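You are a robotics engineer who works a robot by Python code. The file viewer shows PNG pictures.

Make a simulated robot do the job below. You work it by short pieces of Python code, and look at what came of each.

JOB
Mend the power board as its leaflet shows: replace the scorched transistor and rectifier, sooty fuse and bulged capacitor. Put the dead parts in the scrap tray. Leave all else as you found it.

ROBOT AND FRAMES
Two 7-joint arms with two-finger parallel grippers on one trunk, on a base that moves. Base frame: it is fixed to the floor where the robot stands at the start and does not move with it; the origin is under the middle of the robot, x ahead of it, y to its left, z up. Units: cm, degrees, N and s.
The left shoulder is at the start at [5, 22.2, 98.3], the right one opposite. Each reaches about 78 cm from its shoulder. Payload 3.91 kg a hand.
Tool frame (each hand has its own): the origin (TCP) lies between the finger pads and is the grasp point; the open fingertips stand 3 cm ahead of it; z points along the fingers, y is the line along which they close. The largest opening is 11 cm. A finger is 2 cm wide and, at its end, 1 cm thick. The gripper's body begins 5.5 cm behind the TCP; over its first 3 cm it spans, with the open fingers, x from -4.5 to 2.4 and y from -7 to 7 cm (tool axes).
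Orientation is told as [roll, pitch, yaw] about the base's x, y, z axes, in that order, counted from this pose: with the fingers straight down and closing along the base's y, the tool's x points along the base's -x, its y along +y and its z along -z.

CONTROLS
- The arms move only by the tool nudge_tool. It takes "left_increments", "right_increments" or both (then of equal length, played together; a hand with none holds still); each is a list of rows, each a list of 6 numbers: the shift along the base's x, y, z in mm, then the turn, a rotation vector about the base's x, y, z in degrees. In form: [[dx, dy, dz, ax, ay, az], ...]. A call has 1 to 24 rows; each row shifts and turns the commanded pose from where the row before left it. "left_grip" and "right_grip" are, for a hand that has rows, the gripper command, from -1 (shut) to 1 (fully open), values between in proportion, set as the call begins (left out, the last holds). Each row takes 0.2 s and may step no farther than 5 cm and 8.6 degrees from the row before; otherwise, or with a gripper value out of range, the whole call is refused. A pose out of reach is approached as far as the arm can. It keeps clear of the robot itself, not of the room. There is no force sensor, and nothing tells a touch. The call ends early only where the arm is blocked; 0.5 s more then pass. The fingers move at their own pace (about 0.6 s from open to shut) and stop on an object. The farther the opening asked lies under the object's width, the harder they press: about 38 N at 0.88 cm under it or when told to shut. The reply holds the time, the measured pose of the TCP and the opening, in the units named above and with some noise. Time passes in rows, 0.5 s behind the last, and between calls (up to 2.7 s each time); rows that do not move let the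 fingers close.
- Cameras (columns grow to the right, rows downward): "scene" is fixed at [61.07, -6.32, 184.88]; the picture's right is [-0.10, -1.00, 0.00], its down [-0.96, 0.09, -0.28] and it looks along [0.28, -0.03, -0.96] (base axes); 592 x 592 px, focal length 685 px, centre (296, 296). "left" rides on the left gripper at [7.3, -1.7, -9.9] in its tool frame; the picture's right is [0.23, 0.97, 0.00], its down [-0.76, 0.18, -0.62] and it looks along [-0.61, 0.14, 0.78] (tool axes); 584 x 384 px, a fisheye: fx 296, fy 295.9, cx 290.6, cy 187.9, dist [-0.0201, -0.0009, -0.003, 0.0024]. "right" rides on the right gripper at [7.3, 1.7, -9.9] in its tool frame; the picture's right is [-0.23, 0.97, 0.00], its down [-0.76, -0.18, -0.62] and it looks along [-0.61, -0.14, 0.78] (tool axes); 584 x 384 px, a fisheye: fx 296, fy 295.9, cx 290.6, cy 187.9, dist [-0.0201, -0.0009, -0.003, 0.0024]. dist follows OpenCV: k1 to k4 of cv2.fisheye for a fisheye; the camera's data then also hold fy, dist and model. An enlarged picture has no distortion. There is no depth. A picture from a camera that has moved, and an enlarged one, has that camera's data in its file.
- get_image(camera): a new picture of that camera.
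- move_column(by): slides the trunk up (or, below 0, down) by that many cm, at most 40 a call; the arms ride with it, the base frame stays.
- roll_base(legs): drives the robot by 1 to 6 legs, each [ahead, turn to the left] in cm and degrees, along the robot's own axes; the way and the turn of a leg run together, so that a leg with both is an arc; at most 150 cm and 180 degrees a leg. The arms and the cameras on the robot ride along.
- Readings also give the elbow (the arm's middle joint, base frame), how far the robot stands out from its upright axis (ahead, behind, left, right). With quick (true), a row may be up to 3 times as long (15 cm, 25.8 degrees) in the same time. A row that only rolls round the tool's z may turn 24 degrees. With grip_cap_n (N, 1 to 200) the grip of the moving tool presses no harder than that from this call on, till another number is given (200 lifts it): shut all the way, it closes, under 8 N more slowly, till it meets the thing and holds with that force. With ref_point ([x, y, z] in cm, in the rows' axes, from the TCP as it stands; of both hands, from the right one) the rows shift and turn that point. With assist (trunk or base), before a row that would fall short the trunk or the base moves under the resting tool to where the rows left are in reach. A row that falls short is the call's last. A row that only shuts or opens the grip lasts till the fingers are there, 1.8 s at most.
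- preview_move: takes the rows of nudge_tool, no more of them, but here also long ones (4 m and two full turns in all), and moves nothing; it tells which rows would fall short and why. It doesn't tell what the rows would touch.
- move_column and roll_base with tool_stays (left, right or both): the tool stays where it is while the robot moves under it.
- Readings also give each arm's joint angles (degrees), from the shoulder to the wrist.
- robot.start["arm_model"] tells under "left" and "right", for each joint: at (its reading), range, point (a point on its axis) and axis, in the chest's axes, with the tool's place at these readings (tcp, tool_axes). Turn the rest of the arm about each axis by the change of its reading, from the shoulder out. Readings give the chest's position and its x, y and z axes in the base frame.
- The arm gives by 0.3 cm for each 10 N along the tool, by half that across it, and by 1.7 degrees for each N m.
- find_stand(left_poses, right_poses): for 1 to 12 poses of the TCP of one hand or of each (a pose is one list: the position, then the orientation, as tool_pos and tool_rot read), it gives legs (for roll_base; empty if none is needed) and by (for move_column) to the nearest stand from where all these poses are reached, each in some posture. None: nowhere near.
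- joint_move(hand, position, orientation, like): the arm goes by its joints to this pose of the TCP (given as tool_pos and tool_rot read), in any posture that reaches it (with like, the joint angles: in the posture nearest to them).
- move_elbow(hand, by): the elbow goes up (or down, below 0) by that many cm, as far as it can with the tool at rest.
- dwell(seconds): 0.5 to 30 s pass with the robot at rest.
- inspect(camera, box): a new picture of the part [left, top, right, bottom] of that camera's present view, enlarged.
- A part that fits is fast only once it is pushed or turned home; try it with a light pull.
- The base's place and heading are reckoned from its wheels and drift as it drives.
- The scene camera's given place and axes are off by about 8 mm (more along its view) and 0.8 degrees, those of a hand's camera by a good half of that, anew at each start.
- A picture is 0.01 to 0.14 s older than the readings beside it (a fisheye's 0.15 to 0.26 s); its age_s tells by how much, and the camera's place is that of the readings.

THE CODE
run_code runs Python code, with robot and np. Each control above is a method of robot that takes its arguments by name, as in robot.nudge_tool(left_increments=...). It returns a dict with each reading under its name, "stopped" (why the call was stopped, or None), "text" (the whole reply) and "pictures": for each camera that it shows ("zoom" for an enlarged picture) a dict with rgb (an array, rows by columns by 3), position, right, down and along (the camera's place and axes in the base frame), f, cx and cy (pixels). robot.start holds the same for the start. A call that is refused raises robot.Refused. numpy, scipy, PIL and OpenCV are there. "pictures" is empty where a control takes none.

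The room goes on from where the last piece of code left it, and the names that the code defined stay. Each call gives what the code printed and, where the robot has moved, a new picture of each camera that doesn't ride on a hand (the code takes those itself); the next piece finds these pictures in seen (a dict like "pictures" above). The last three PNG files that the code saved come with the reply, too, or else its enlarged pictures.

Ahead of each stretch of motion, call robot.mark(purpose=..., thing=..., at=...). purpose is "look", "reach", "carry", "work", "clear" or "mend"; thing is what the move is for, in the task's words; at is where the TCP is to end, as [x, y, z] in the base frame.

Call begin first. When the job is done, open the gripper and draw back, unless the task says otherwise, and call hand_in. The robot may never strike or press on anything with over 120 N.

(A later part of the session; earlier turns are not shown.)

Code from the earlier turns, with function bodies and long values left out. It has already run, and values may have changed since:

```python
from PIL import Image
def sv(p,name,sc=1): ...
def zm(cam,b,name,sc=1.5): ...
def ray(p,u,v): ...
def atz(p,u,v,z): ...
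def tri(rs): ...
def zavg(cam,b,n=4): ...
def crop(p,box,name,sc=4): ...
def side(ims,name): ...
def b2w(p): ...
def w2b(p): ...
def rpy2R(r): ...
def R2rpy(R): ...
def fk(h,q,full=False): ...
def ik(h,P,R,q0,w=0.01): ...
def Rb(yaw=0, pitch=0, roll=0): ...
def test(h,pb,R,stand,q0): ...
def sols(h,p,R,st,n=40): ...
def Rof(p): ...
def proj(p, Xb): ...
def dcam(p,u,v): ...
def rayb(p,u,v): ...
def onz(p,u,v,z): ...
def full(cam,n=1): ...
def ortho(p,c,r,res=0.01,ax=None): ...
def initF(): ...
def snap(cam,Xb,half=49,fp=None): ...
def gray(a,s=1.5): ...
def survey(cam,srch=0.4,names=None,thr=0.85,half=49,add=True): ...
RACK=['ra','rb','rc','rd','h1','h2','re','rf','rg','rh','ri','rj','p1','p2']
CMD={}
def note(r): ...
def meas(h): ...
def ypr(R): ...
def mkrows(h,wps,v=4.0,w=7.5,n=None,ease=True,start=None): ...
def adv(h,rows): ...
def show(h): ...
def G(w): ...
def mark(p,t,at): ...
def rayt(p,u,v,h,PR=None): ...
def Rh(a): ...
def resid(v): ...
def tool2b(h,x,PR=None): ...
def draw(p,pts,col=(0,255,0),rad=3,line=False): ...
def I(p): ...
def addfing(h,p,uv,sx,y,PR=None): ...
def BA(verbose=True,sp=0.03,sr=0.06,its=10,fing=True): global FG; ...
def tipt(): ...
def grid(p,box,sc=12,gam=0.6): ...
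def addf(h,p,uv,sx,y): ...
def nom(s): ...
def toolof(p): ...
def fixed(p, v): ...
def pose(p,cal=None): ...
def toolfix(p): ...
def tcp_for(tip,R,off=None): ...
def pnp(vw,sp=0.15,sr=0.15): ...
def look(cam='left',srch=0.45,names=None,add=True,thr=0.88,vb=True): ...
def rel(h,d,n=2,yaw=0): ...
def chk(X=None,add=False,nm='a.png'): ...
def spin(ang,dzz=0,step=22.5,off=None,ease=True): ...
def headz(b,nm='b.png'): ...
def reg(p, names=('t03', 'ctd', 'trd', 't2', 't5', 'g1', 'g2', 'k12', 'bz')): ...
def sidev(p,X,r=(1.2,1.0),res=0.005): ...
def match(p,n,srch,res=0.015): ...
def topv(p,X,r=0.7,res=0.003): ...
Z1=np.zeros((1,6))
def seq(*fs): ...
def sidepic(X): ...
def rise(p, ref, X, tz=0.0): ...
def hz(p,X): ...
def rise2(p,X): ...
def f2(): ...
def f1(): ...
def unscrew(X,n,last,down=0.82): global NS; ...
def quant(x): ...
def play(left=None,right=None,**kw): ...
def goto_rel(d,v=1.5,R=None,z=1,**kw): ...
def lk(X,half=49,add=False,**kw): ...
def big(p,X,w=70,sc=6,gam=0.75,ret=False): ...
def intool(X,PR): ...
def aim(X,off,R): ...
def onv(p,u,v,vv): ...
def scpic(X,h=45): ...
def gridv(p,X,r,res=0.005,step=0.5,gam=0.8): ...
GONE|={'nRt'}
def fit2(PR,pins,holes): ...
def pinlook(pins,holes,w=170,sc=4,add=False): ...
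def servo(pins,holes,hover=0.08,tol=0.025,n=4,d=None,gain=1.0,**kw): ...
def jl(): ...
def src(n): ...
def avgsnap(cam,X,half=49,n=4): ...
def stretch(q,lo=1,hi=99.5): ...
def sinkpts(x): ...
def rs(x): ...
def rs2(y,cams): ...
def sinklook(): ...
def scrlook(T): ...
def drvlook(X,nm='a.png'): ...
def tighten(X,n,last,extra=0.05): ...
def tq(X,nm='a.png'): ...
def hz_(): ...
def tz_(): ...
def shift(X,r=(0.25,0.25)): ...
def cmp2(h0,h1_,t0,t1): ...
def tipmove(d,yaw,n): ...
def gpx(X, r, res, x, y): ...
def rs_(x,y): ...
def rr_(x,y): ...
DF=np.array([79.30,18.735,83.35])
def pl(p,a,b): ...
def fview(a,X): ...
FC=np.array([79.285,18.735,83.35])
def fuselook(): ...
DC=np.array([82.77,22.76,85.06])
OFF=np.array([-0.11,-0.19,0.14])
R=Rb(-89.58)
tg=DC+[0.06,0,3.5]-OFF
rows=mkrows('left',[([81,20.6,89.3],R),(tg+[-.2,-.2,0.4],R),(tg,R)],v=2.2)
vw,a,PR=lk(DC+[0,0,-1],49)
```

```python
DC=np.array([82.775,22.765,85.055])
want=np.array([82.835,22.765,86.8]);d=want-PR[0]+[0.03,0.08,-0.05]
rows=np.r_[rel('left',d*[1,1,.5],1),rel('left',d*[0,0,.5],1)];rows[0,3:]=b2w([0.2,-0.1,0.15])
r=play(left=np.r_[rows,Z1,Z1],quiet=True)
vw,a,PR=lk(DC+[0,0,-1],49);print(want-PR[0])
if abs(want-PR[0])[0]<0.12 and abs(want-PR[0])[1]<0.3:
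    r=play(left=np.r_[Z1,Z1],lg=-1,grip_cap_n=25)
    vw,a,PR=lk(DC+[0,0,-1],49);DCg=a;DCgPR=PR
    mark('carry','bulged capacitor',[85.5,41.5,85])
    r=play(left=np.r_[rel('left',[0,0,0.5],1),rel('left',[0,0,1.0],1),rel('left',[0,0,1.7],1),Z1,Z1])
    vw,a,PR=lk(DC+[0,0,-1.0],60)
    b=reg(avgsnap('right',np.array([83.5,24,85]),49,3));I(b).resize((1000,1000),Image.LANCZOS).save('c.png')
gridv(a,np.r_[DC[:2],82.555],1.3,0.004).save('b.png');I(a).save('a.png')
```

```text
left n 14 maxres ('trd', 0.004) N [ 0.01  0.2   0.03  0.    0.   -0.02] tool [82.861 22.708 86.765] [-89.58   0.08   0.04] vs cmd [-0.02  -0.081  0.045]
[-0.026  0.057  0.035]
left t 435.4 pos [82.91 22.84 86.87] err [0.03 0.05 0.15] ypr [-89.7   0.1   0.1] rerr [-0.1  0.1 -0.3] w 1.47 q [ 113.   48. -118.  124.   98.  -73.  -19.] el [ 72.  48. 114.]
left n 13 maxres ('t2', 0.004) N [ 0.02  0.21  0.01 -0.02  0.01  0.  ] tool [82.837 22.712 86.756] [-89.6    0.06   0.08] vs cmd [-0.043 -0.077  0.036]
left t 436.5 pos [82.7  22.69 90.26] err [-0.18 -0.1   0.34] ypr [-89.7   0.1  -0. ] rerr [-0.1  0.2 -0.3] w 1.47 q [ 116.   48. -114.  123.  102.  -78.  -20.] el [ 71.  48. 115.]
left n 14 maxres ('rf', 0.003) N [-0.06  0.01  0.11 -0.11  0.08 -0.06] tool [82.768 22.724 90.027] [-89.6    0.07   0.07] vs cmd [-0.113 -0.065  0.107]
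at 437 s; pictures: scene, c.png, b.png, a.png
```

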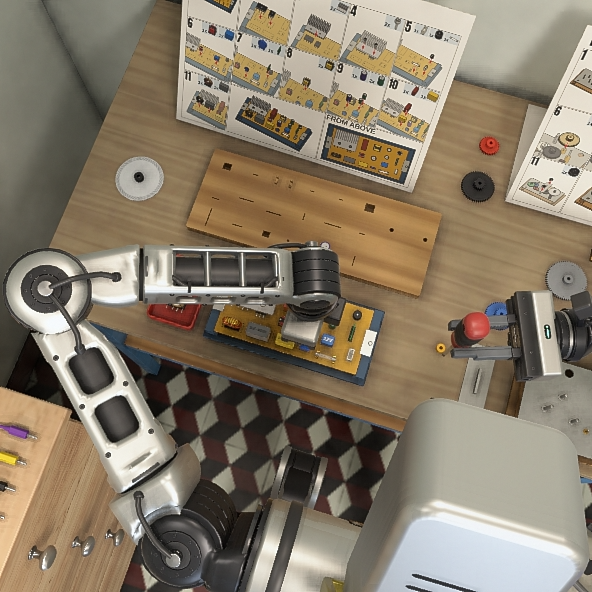

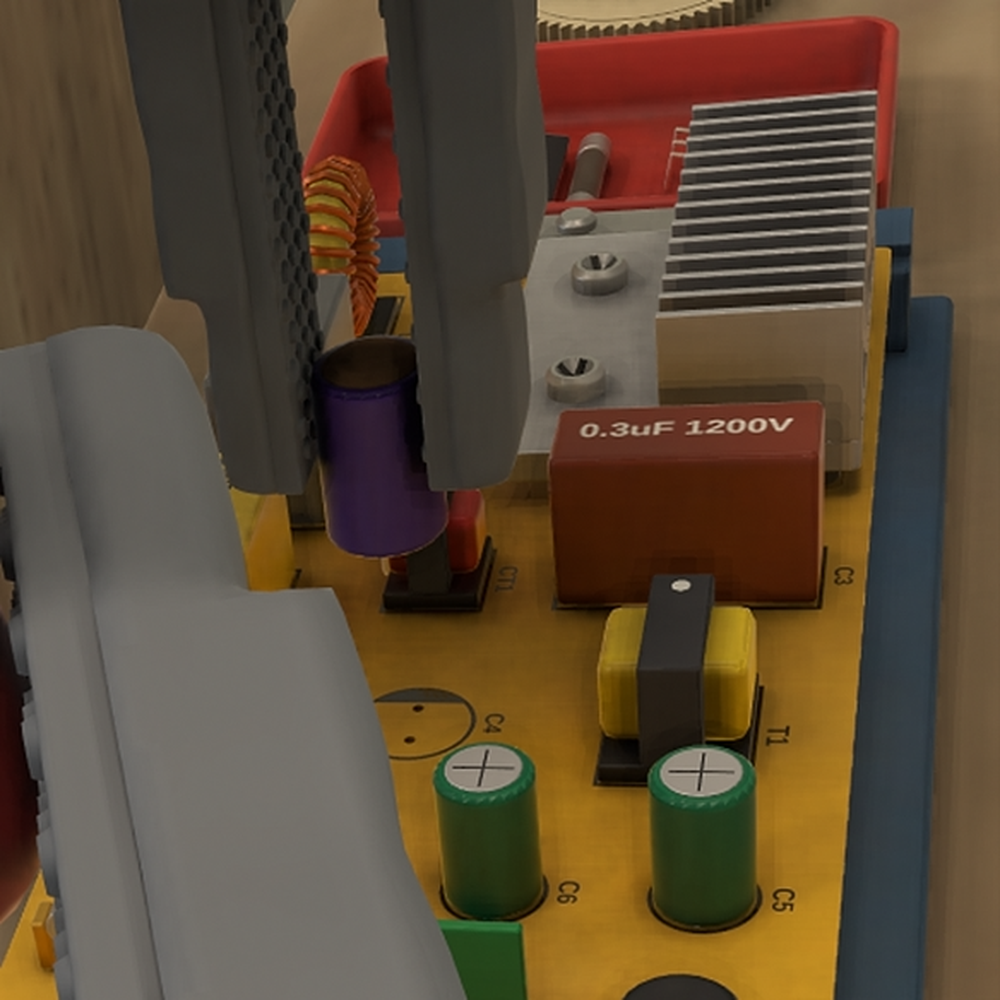

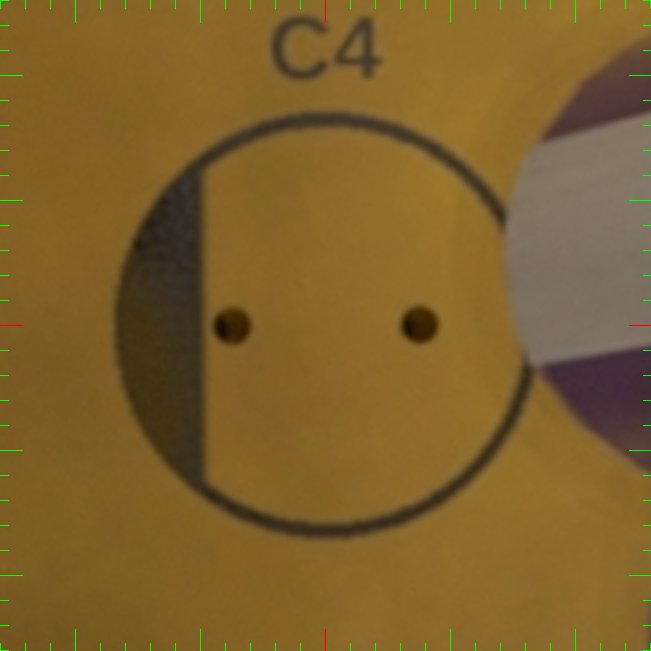

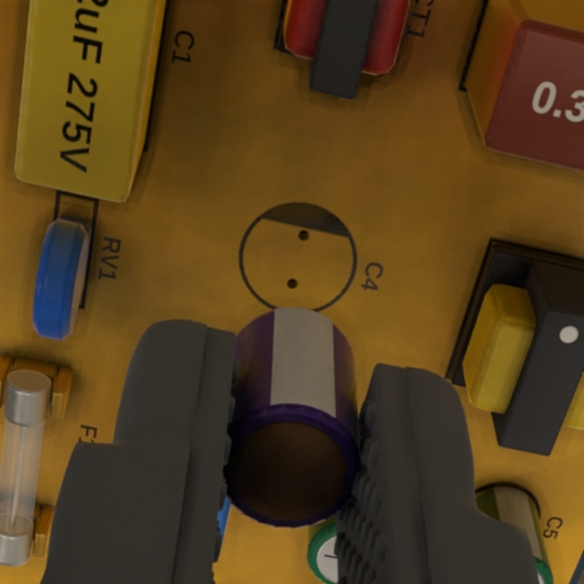

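```python
HC=np.array([[82.777,22.387,82.555],[82.771,23.137,82.555]])
P0=CMD['left'][0];R=CMD['left'][1]
mark('carry','bulged capacitor',[83.95,41.8,85.15])
rows=mkrows('left',[(P0+[0.1,2.2,1.3],None),([83.3,33,91.5],None),([83.8,40.6,90.4],None),([83.9,41.8,88.0],None),([83.9,41.85,85.7],None)],v=3.6)
pv=robot.preview_move(left_increments=rows.tolist());print(len(rows),pv['text'][:300])
r=play(left=np.r_[rows,Z1,Z1])
vw,a,PR=lk(np.array([84,42.5,81]),100)
gridv(a,np.array([83.5,43,80.9]),(5,4),0.012).save('b.png')
```

```text
8 every row is in reach
left t 438.6 pos [83.91 41.68 86.15] err [ 0.01 -0.17  0.45] ypr [-89.7   0.1   0.1] rerr [-0.1  0.1 -0.3] w 1.47 q [ 117.   78. -122.  114.   92.  -82.  -56.] el [ 59.  56. 109.]
left n 4 maxres ('rd', 0.003) N [ 0.01  0.07  0.01 -0.01 -0.03 -0.05] tool [83.851 41.689 86.077] [-89.63   0.04   0.12] vs cmd [-0.052 -0.165  0.377]
at 439 s; pictures: scene, b.png
```

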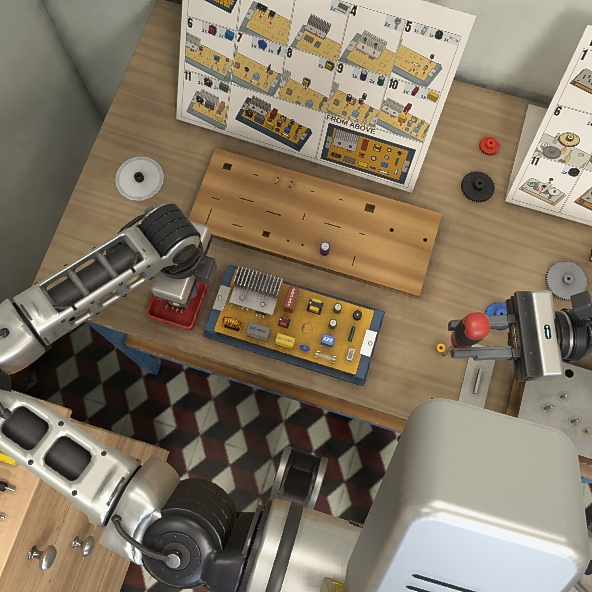

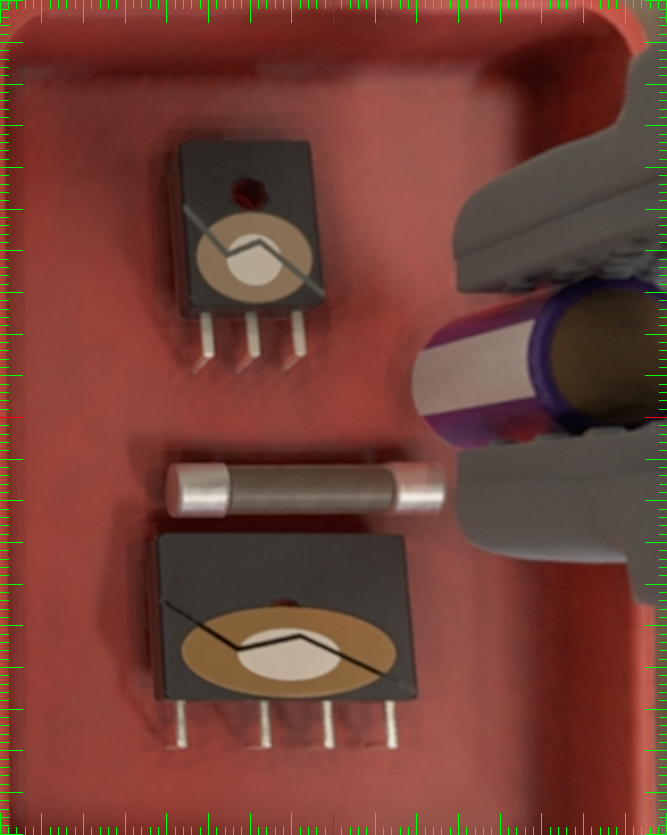

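```python
r=play(left=np.r_[rel('left',[0.15,0.1,-0.6],1),rel('left',[0,0,-0.38],1),Z1],quiet=True)
mark('clear','bulged capacitor',[86,41.5,89])
P0=CMD['left'][0]
r=play(left=np.r_[Z1,rel('left',[0.4,0,0],1),rel('left',[0.45,0,0.1],1),rel('left',[0.3,0,0.7],1),rel('left',[0.3,0,1.3],1),rel('left',[0.3,0,1.5],1),Z1,Z1],lg=G(2.4))
vw,a,PR=lk(np.array([84,42.5,81]),100)
gridv(a,np.array([83.5,43,80.9]),(5,4),0.012).save('b.png')
NCs=reg(avgsnap('scene',np.array([99,25,82]),49,4),RACK);print(NCs['nobs'])
gridv(NCs,np.array([95.88,23.95,84.23]),1.3,0.004).save('c.png')
```

```text
left t 441.4 pos [85.57 41.67 88.57] err [-0.23 -0.29  0.25] ypr [-89.7   0.1   0.1] rerr [-0.1  0.1 -0.3] w 2.36 q [ 117.   75. -119.  110.   95.  -85.  -57.] el [ 60.  55. 110.]
left n 4 maxres ('rd', 0.003) N [ 0.11 -0.01  0.01 -0.01  0.07  0.04] tool [85.71  41.714 88.519] [-89.6    0.01   0.04] vs cmd [-0.094 -0.241  0.199]
8
at 441 s; pictures: scene, b.png, c.png
```

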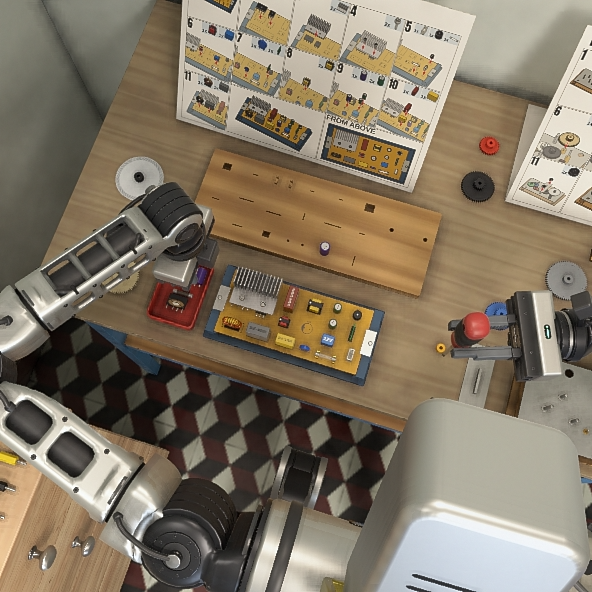

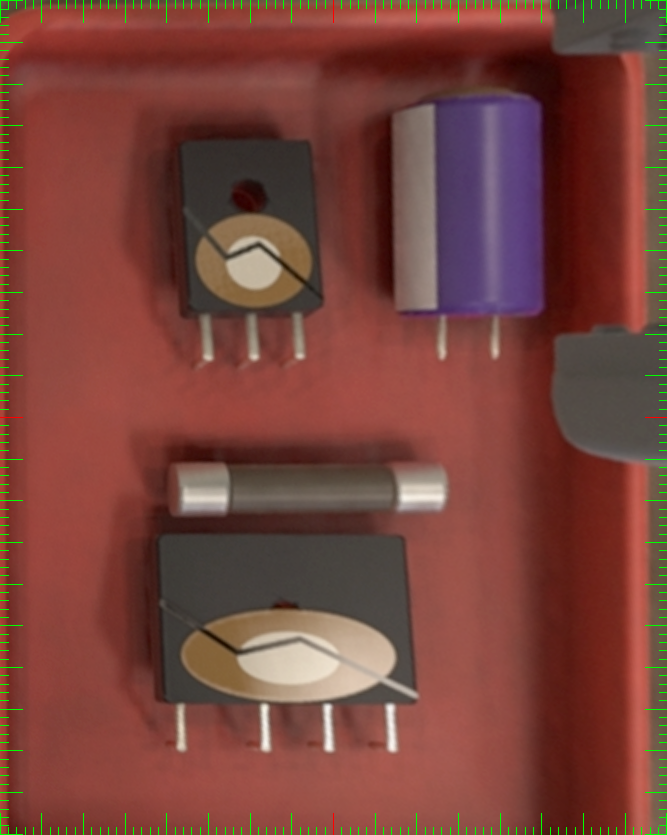

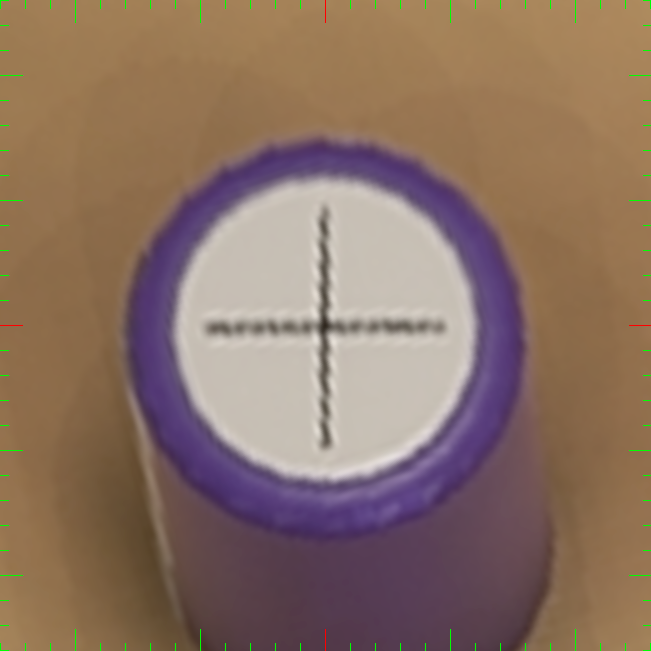

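```python
NC=np.array([95.875,23.95,84.225])
OFF=np.array([-0.07,-0.05,0.14]);R=Rb(-89.58)
tg=NC+[0.06,0,3.45]-OFF
mark('reach','new capacitor',NC+[0.06,0,1.72])
rows=mkrows('left',[([88.5,39,90.2],R),([94.5,28,89.8],R),(tg+[-.15,.4,0.9],R),(tg,R)],v=3.8)
r=play(left=np.r_[rows,Z1,Z1],lg=G(2.35))
vw,a,PR=lk(NC+[0,0,-1],49)
side([gridv(a,NC,1.3,0.004),gridv(a,np.r_[NC[:2],81.72],1.3,0.004)],'b.png');I(a).save('a.png')
```

```text
left t 443.6 pos [95.78 23.72 87.99] err [-0.22 -0.28  0.45] ypr [-89.7   0.1  -0. ] rerr [ 0.1  0.  -0.1] w 2.36 q [ 109.   36. -116.   91.  106.  -76.  -41.] el [ 76.  43. 113.]
left n 17 maxres ('rj', 0.111) N [ 0.06 -0.03  0.1  -0.04  0.06  0.07] tool [95.804 23.742 87.866] [-89.58   0.1    0.03] vs cmd [-0.196 -0.26   0.326]
at 444 s; pictures: scene, b.png, a.png
```

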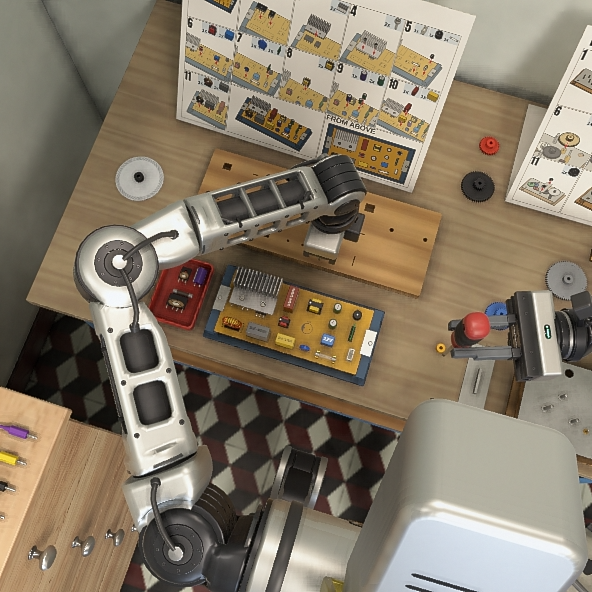

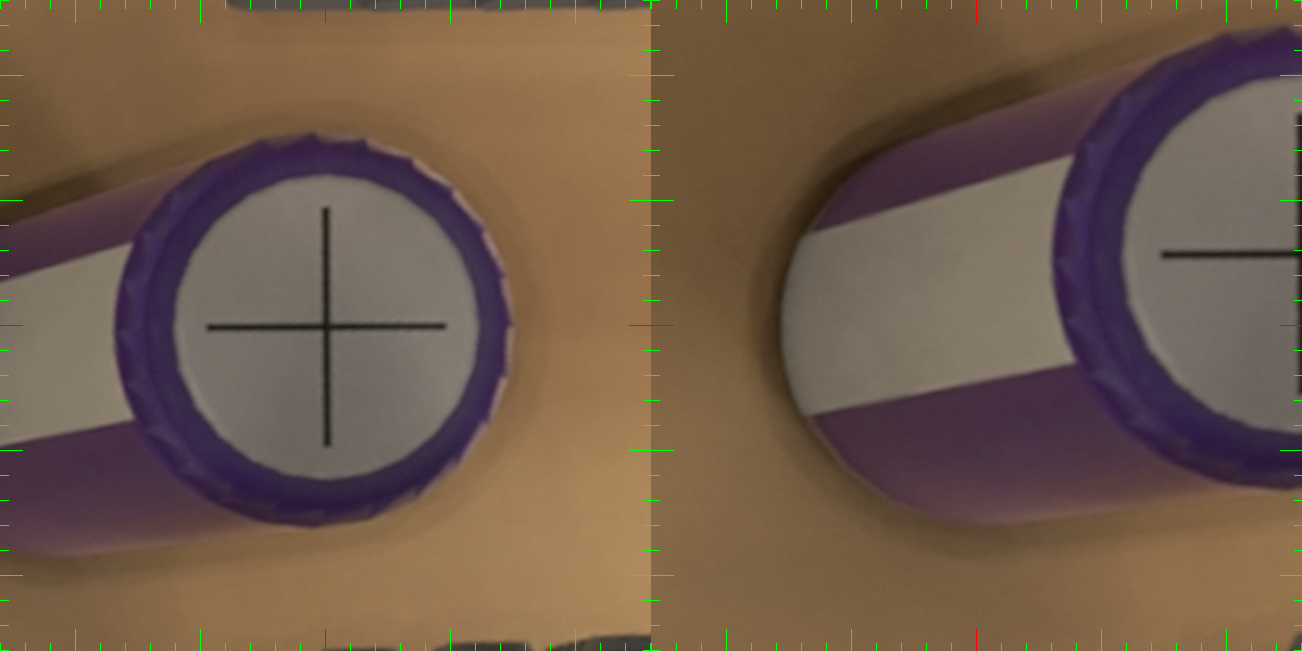

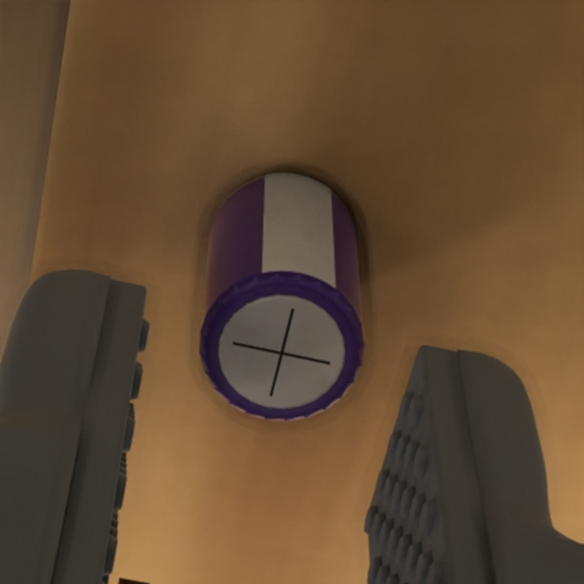

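```python
GONE.add('rj')
NC=np.array([95.868,23.944,84.225])
want=np.array([95.928,23.944,85.95]);d=want-PR[0]+[-0.04,-0.04,0.08]
r=play(left=np.r_[rel('left',d*[1,1,.5],1),rel('left',d*[0,0,.5],1),Z1,Z1],quiet=True)
vw,a,PR=lk(NC+[0,0,-1],49);d=want-PR[0];print(d)
if abs(d[0])>0.05 or abs(d[1])>0.25:
    r=play(left=np.r_[rel('left',d*[.85,.85,0],1),Z1,Z1],quiet=True)
    vw,a,PR=lk(NC+[0,0,-1],49);d=want-PR[0];print(d)
if abs(d[0])<0.07 and abs(d[1])<0.25:
    r=play(left=np.r_[Z1,Z1],lg=-1,grip_cap_n=25)
    GONE.add('nC')
    vw,a,PR=lk(NC+[0,0,-1],49);NCg=a;NCgPR=PR
side([gridv(a,NC,1.3,0.004),gridv(a,np.r_[NC[:2],81.72],1.3,0.004)],'b.png')
```

```text
left n 13 maxres ('h1', 0.009) N [ 0.08  0.03  0.07 -0.1   0.01  0.05] tool [95.997 23.932 85.926] [-89.62   0.03   0.04] vs cmd [-0.085 -0.235  0.226]
[-0.069  0.012  0.024]
left n 13 maxres ('h1', 0.009) N [ 0.08  0.01  0.09 -0.1   0.01  0.08] tool [95.995 23.944 85.918] [-89.62   0.03   0.08] vs cmd [-0.029 -0.231  0.218]
[-0.067 -0.     0.032]
left t 446.1 pos [95.93 23.98 85.99] err [-0.1  -0.2   0.29] ypr [-89.7   0.1   0.1] rerr [ 0.1 -0.1 -0.1] w 1.47 q [ 107.   36. -116.   90.  104.  -74.  -41.] el [ 76.  44. 113.]
left n 13 maxres ('h1', 0.009) N [ 0.07  0.    0.08 -0.11  0.02  0.08] tool [96.002 23.954 85.93 ] [-89.61   0.02   0.09] vs cmd [-0.022 -0.22   0.23 ]
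at 446 s; pictures: scene, b.png
```

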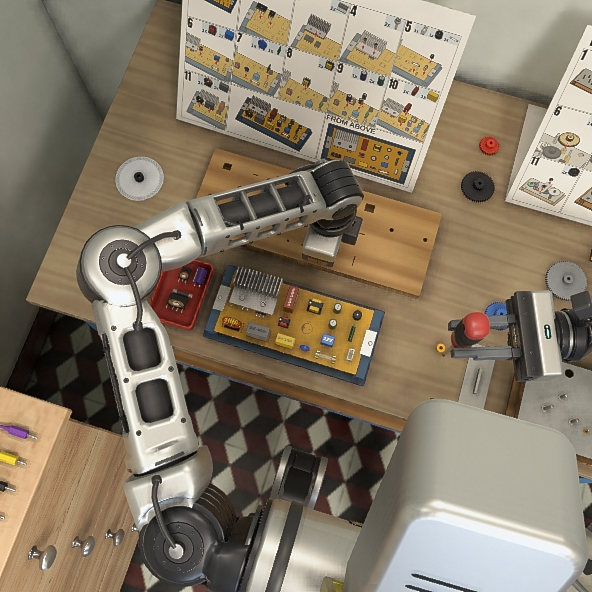

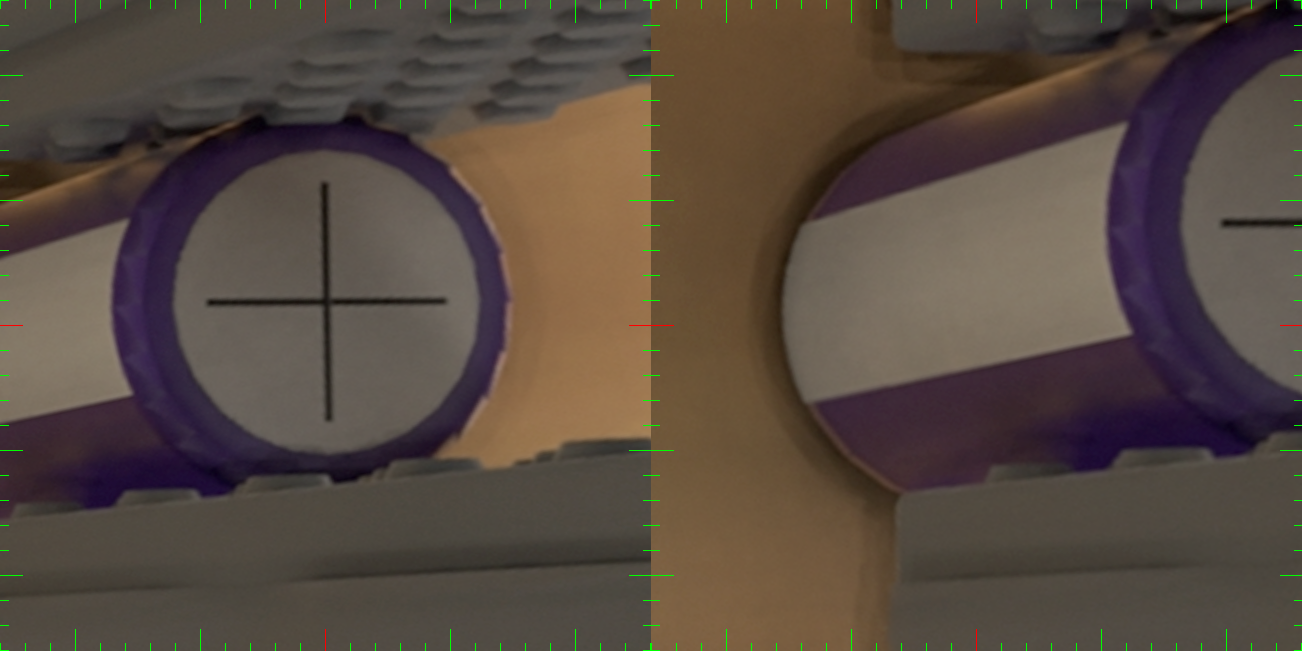

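```python
capT=np.array([-0.01,-0.045,1.705]);cpT=capT+[0,0,2.505+0.5]
R=Rb(-89.9);OFF=np.array([-0.08,-0.12,0.18])
tg=aim(HC.mean(0)+[0,0,1.0],cpT,R);print(tg)
mark('carry','new capacitor',tg+[0,0,-1.4])
P0=CMD['left'][0]
rows=np.r_[rel('left',[0,0,0.5],1),rel('left',[0,0,1.3],1),mkrows('left',[(P0+[-1,0,4.2],None),([89,23.3,90.6],R),([84,22.9,90.4],R),(tg+[0.1,0,0.9],R),(tg,R)],v=2.8,start=(P0+[0,0,1.8],CMD['left'][1]))]
r=play(left=np.r_[rows,Z1,Z1])
vw,a,PR=lk(HC.mean(0)+[0,0,2],49)
top=tool2b('left',capT,PR);print(top)
b=reg(avgsnap('right',np.array([83.5,23,84]),49,3));print(b['nobs'])
side([gridv(a,top,1.3,0.004),gridv(a,top-[0,0,2.505],1.3,0.004)],'b.png');I(a).save('a.png')
sidev(b,top-[0,0,1.6],(2.0,1.6),0.004).save('c.png')
```

```text
[82.899 22.892 88.085]
left t 448.5 pos [82.9  22.86 88.29] err [-0.   -0.04  0.2 ] ypr [-90.1  -0.1  -0.1] rerr [-0.1  0.1 -0.2] w 1.47 q [ 116.   48. -117.  123.  100.  -75.  -21.] el [ 71.  48. 115.]
left n 12 maxres ('t2', 0.004) N [ 0.04 -0.07  0.05 -0.04  0.09 -0.02] tool [82.79  22.759 88.141] [-90.12  -0.09  -0.19] vs cmd [-0.111 -0.136  0.051]
[82.739 22.746 86.437]
5
at 449 s; pictures: scene, b.png, a.png, c.png
```

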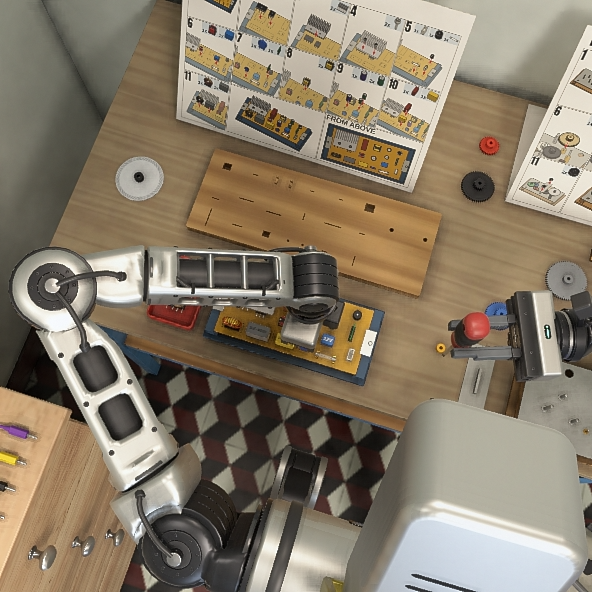

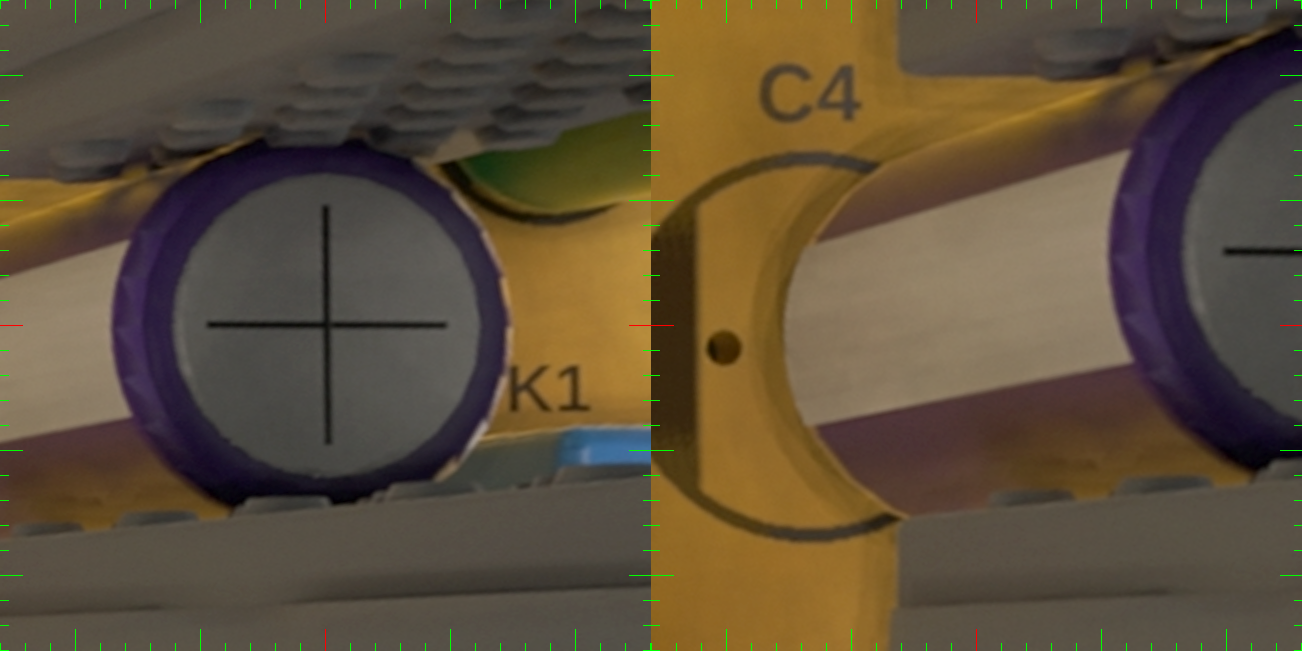

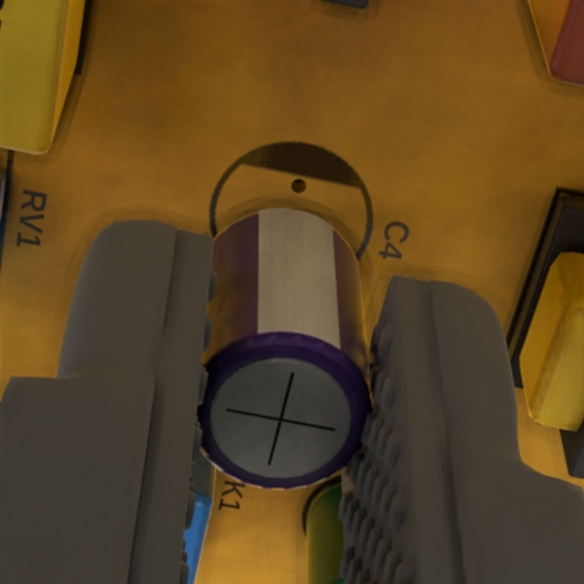

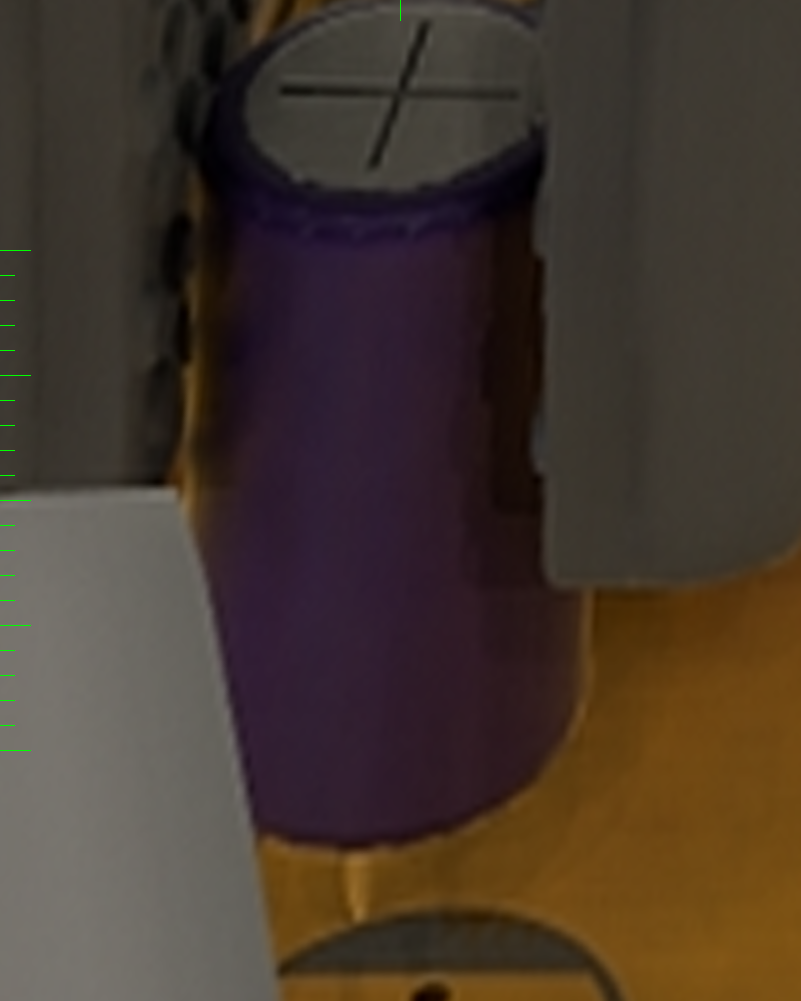

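```python
Xc=top-[0,0,1.6]+np.array([(358-400)*.004,0,-(920-500)*.004]);o,dd=rayb(b,*proj(b,Xc)[0]);print('near pin',o+dd*(22.37-o[1])/dd[1])
pinC=np.array([intool([82.694,22.37,83.43],PR),intool([82.69,23.12,83.43],PR)]);print(pinC)
botT=intool([82.70,22.745,83.932],PR)
d,yaw=fit2(PR,pinC,HC);print(d,yaw)
mv=d+[-0.066,0,0.14]
rows=np.r_[rel('left',mv*[1,1,.65],1),rel('left',mv*[0,0,.35],1)];rows[0,3:]=b2w([0,-0.8,0])
r=play(left=np.r_[rows,Z1,Z1],quiet=True)
def caplook():
    vw,a,PR=lk(HC.mean(0)+[0,0,1],49);d,yaw=fit2(PR,pinC,HC);print('to go',d,round(yaw,2))
    b=reg(avgsnap('right',np.array([83.5,23,84]),49,2))
    X=tool2b('left',pinC,PR)
    side([gridv(a,tool2b('left',botT,PR),1.3,0.004),I(draw(draw(big(b,HC.mean(0)+[0,0,.3],54,6),HC),X,(255,0,0)))],'b.png');return a,PR,d
a,PR,d=caplook()
```

```text
near pin [82.66  22.37  83.433]
[[-0.381 -0.079  4.712]
 [ 0.369 -0.085  4.711]]
[ 0.082  0.017 -0.875] 0.1527818645415092
left n 12 maxres ('ctd', 0.004) N [ 0.05  0.09  0.13 -0.04 -0.04 -0.09] tool [82.952 22.696 87.35 ] [-90.07   0.21   0.73] vs cmd [ 0.037 -0.217 -0.   ]
to go [-0.156  0.055 -0.082] 0.11
at 450 s; pictures: scene, b.png
```

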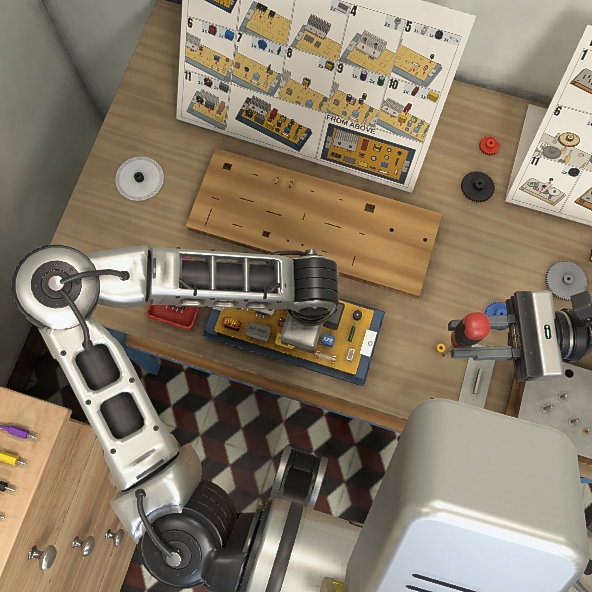

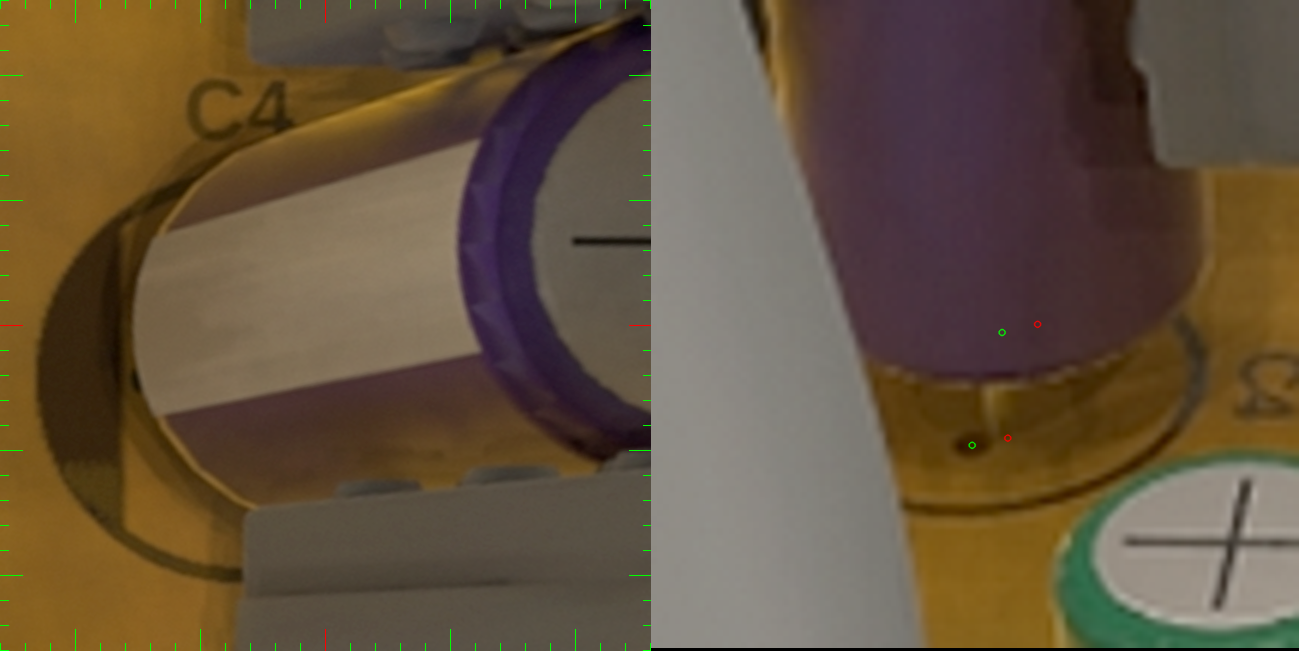

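```python
pinC[:,1]-=0.022
r=play(left=np.r_[rel('left',[-0.11,0.05,0.0],1),Z1,Z1],quiet=True)
a,PR,d=caplook()
```

```text
left n 12 maxres ('rf', 0.005) N [ 0.01 -0.02 -0.02  0.02 -0.01 -0.04] tool [82.848 22.763 87.506] [-90.08   0.18   0.77] vs cmd [ 0.041 -0.201  0.156]
to go [-0.033 -0.01  -0.238] 0.11
at 450 s; pictures: scene, b.png
```

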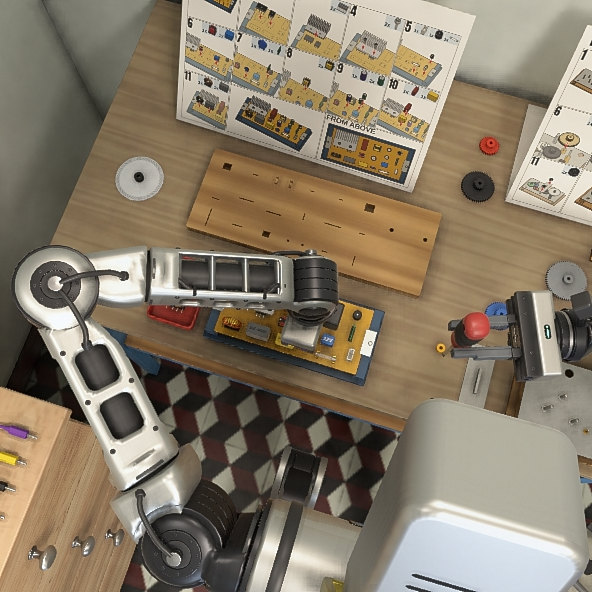

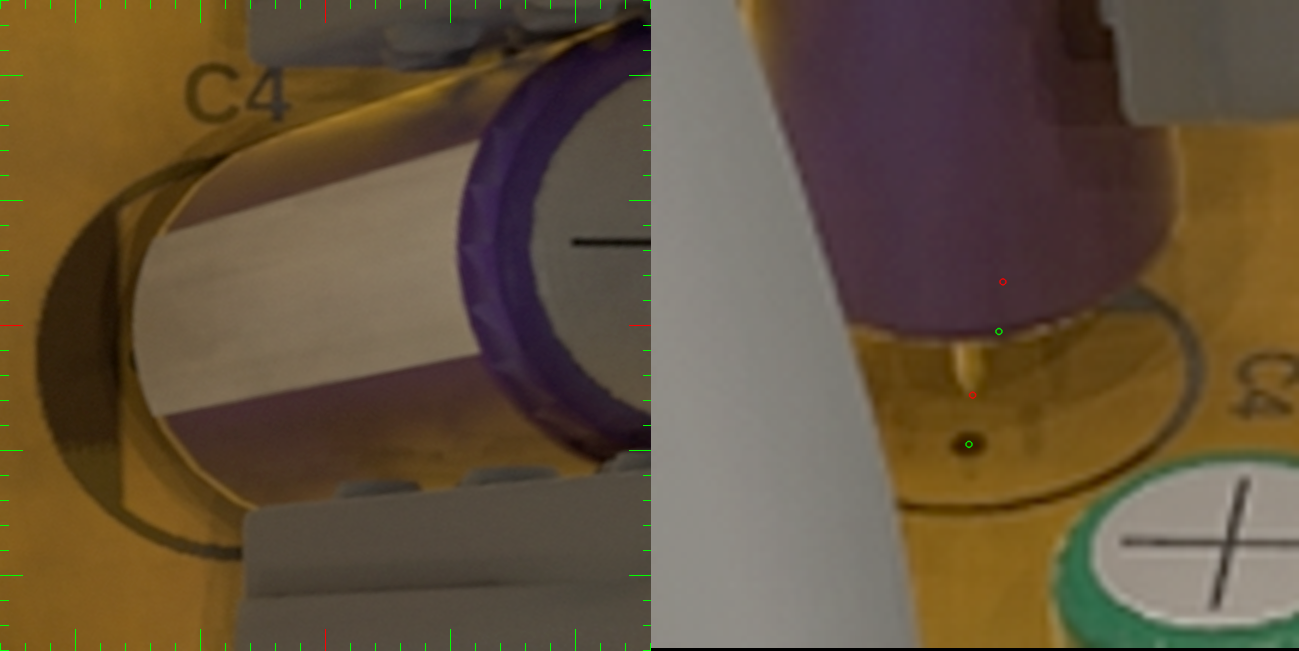

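```python
mark('work','new capacitor',[82.83,22.76,86.77])
r=play(left=np.r_[rel('left',[0,0,-0.5],1),Z1,Z1],quiet=True)
a,PR,d=caplook()
```

```text
left n 12 maxres ('h1', 0.008) N [ 0.01  0.01  0.11 -0.09  0.07  0.09] tool [82.891 22.774 87.237] [-90.07   0.2    0.85] vs cmd [ 0.084 -0.19   0.387]
to go [-0.082 -0.022  0.031] 0.11
at 451 s; pictures: scene, b.png
```

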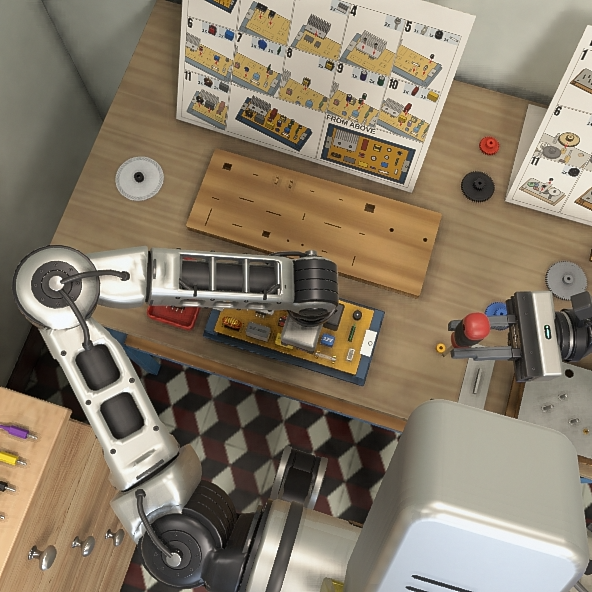

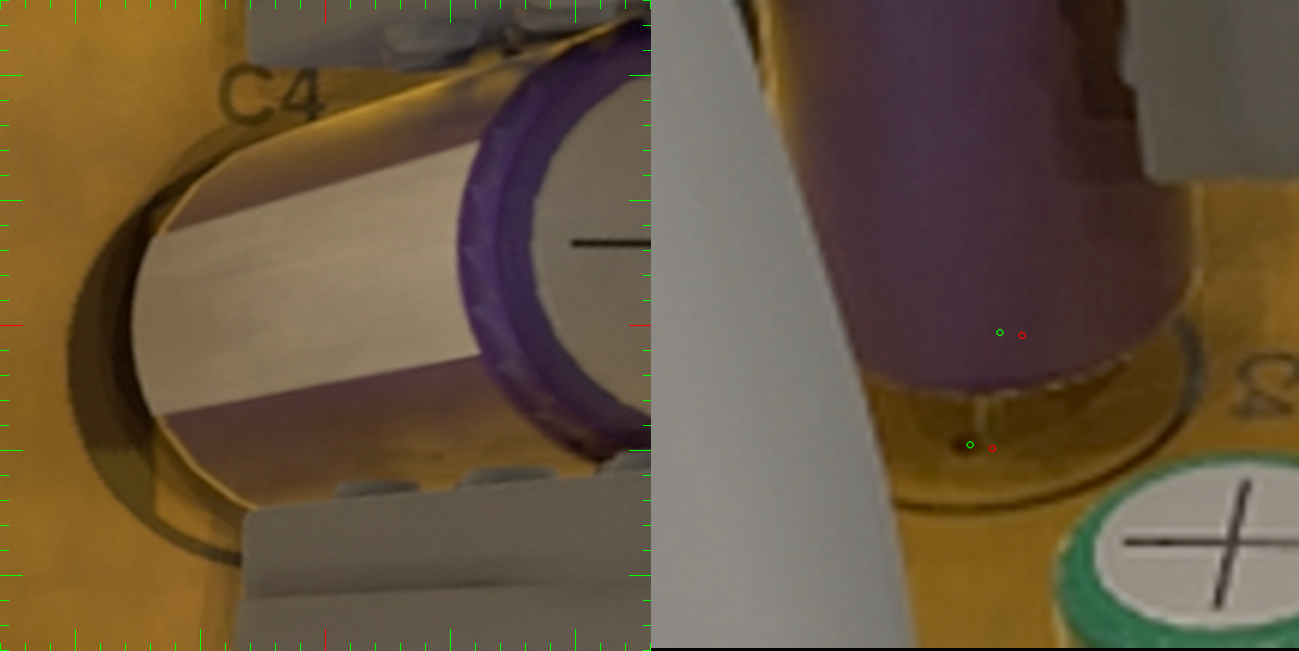

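```python
mark('mend','new capacitor',[82.81,22.76,87.3])
r=play(left=np.r_[rel('left',[0,0,0.26],1),rel('left',[-0.08,-0.01,0],1),Z1,Z1],quiet=True)
a,PR,d=caplook()
```

```text
left n 12 maxres ('t03', 0.004) N [ 0.15 -0.01 -0.01 -0.05  0.03  0.01] tool [82.773 22.798 87.235] [-90.05   0.16   0.77] vs cmd [ 0.048 -0.153  0.125]
to go [ 0.041 -0.043  0.032] 0.09
at 452 s; pictures: scene, b.png
```

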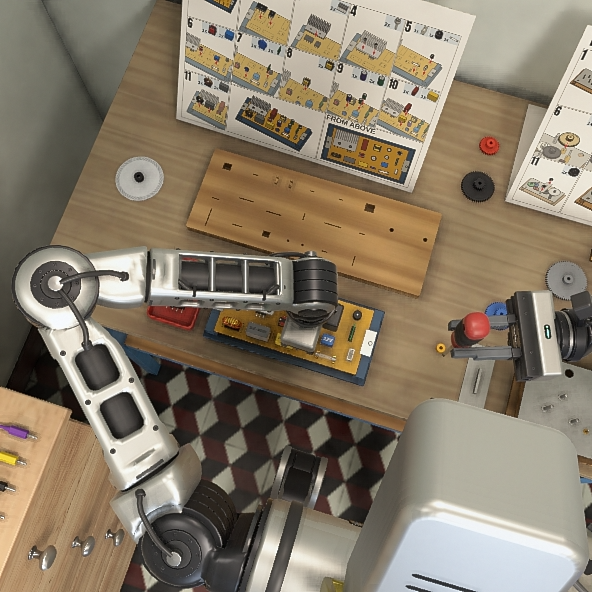

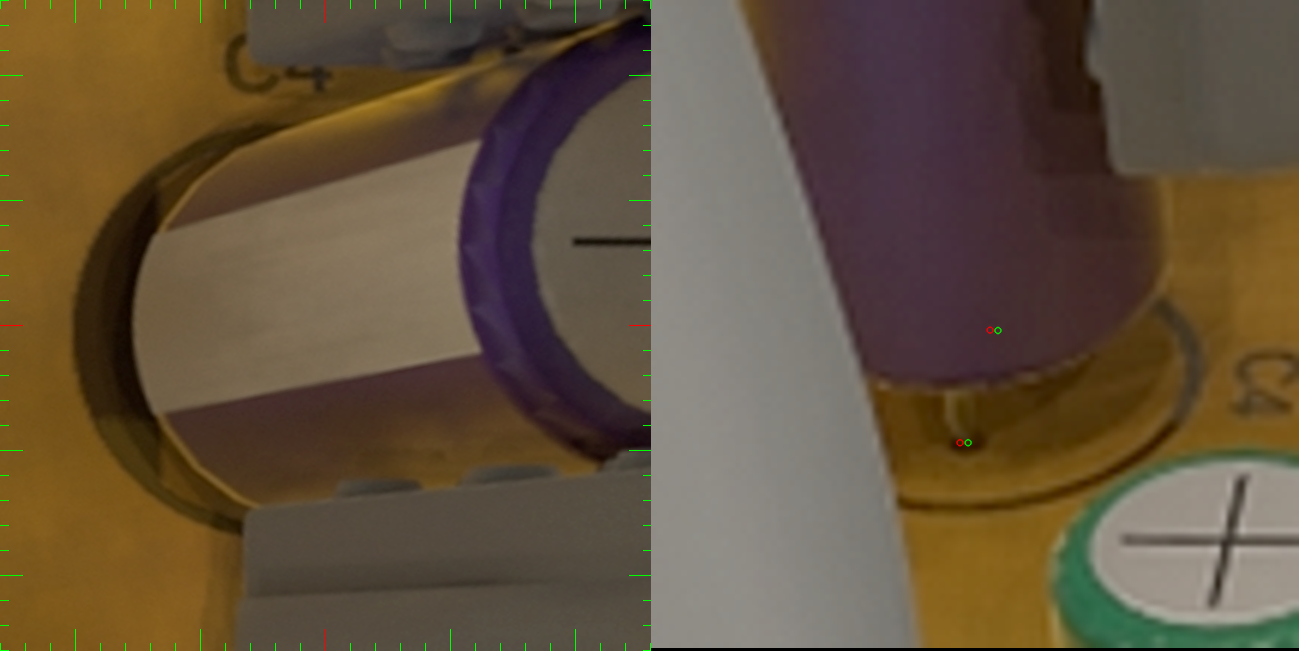

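```python
mark('work','new capacitor',[82.81,22.76,86.77])
r=play(left=np.r_[rel('left',[0,-0.04,0],1),rel('left',[0,0,-0.32],1),Z1,Z1],quiet=True)
a,PR,d=caplook()
```

```text
left n 12 maxres ('rh', 0.004) N [ 0.1  -0.01 -0.03 -0.04  0.06 -0.01] tool [82.757 22.7   87.04 ] [-90.08   0.34   0.93] vs cmd [ 0.035 -0.207  0.25 ]
to go [0.044 0.041 0.227] 0.11
at 453 s; pictures: scene, b.png
```

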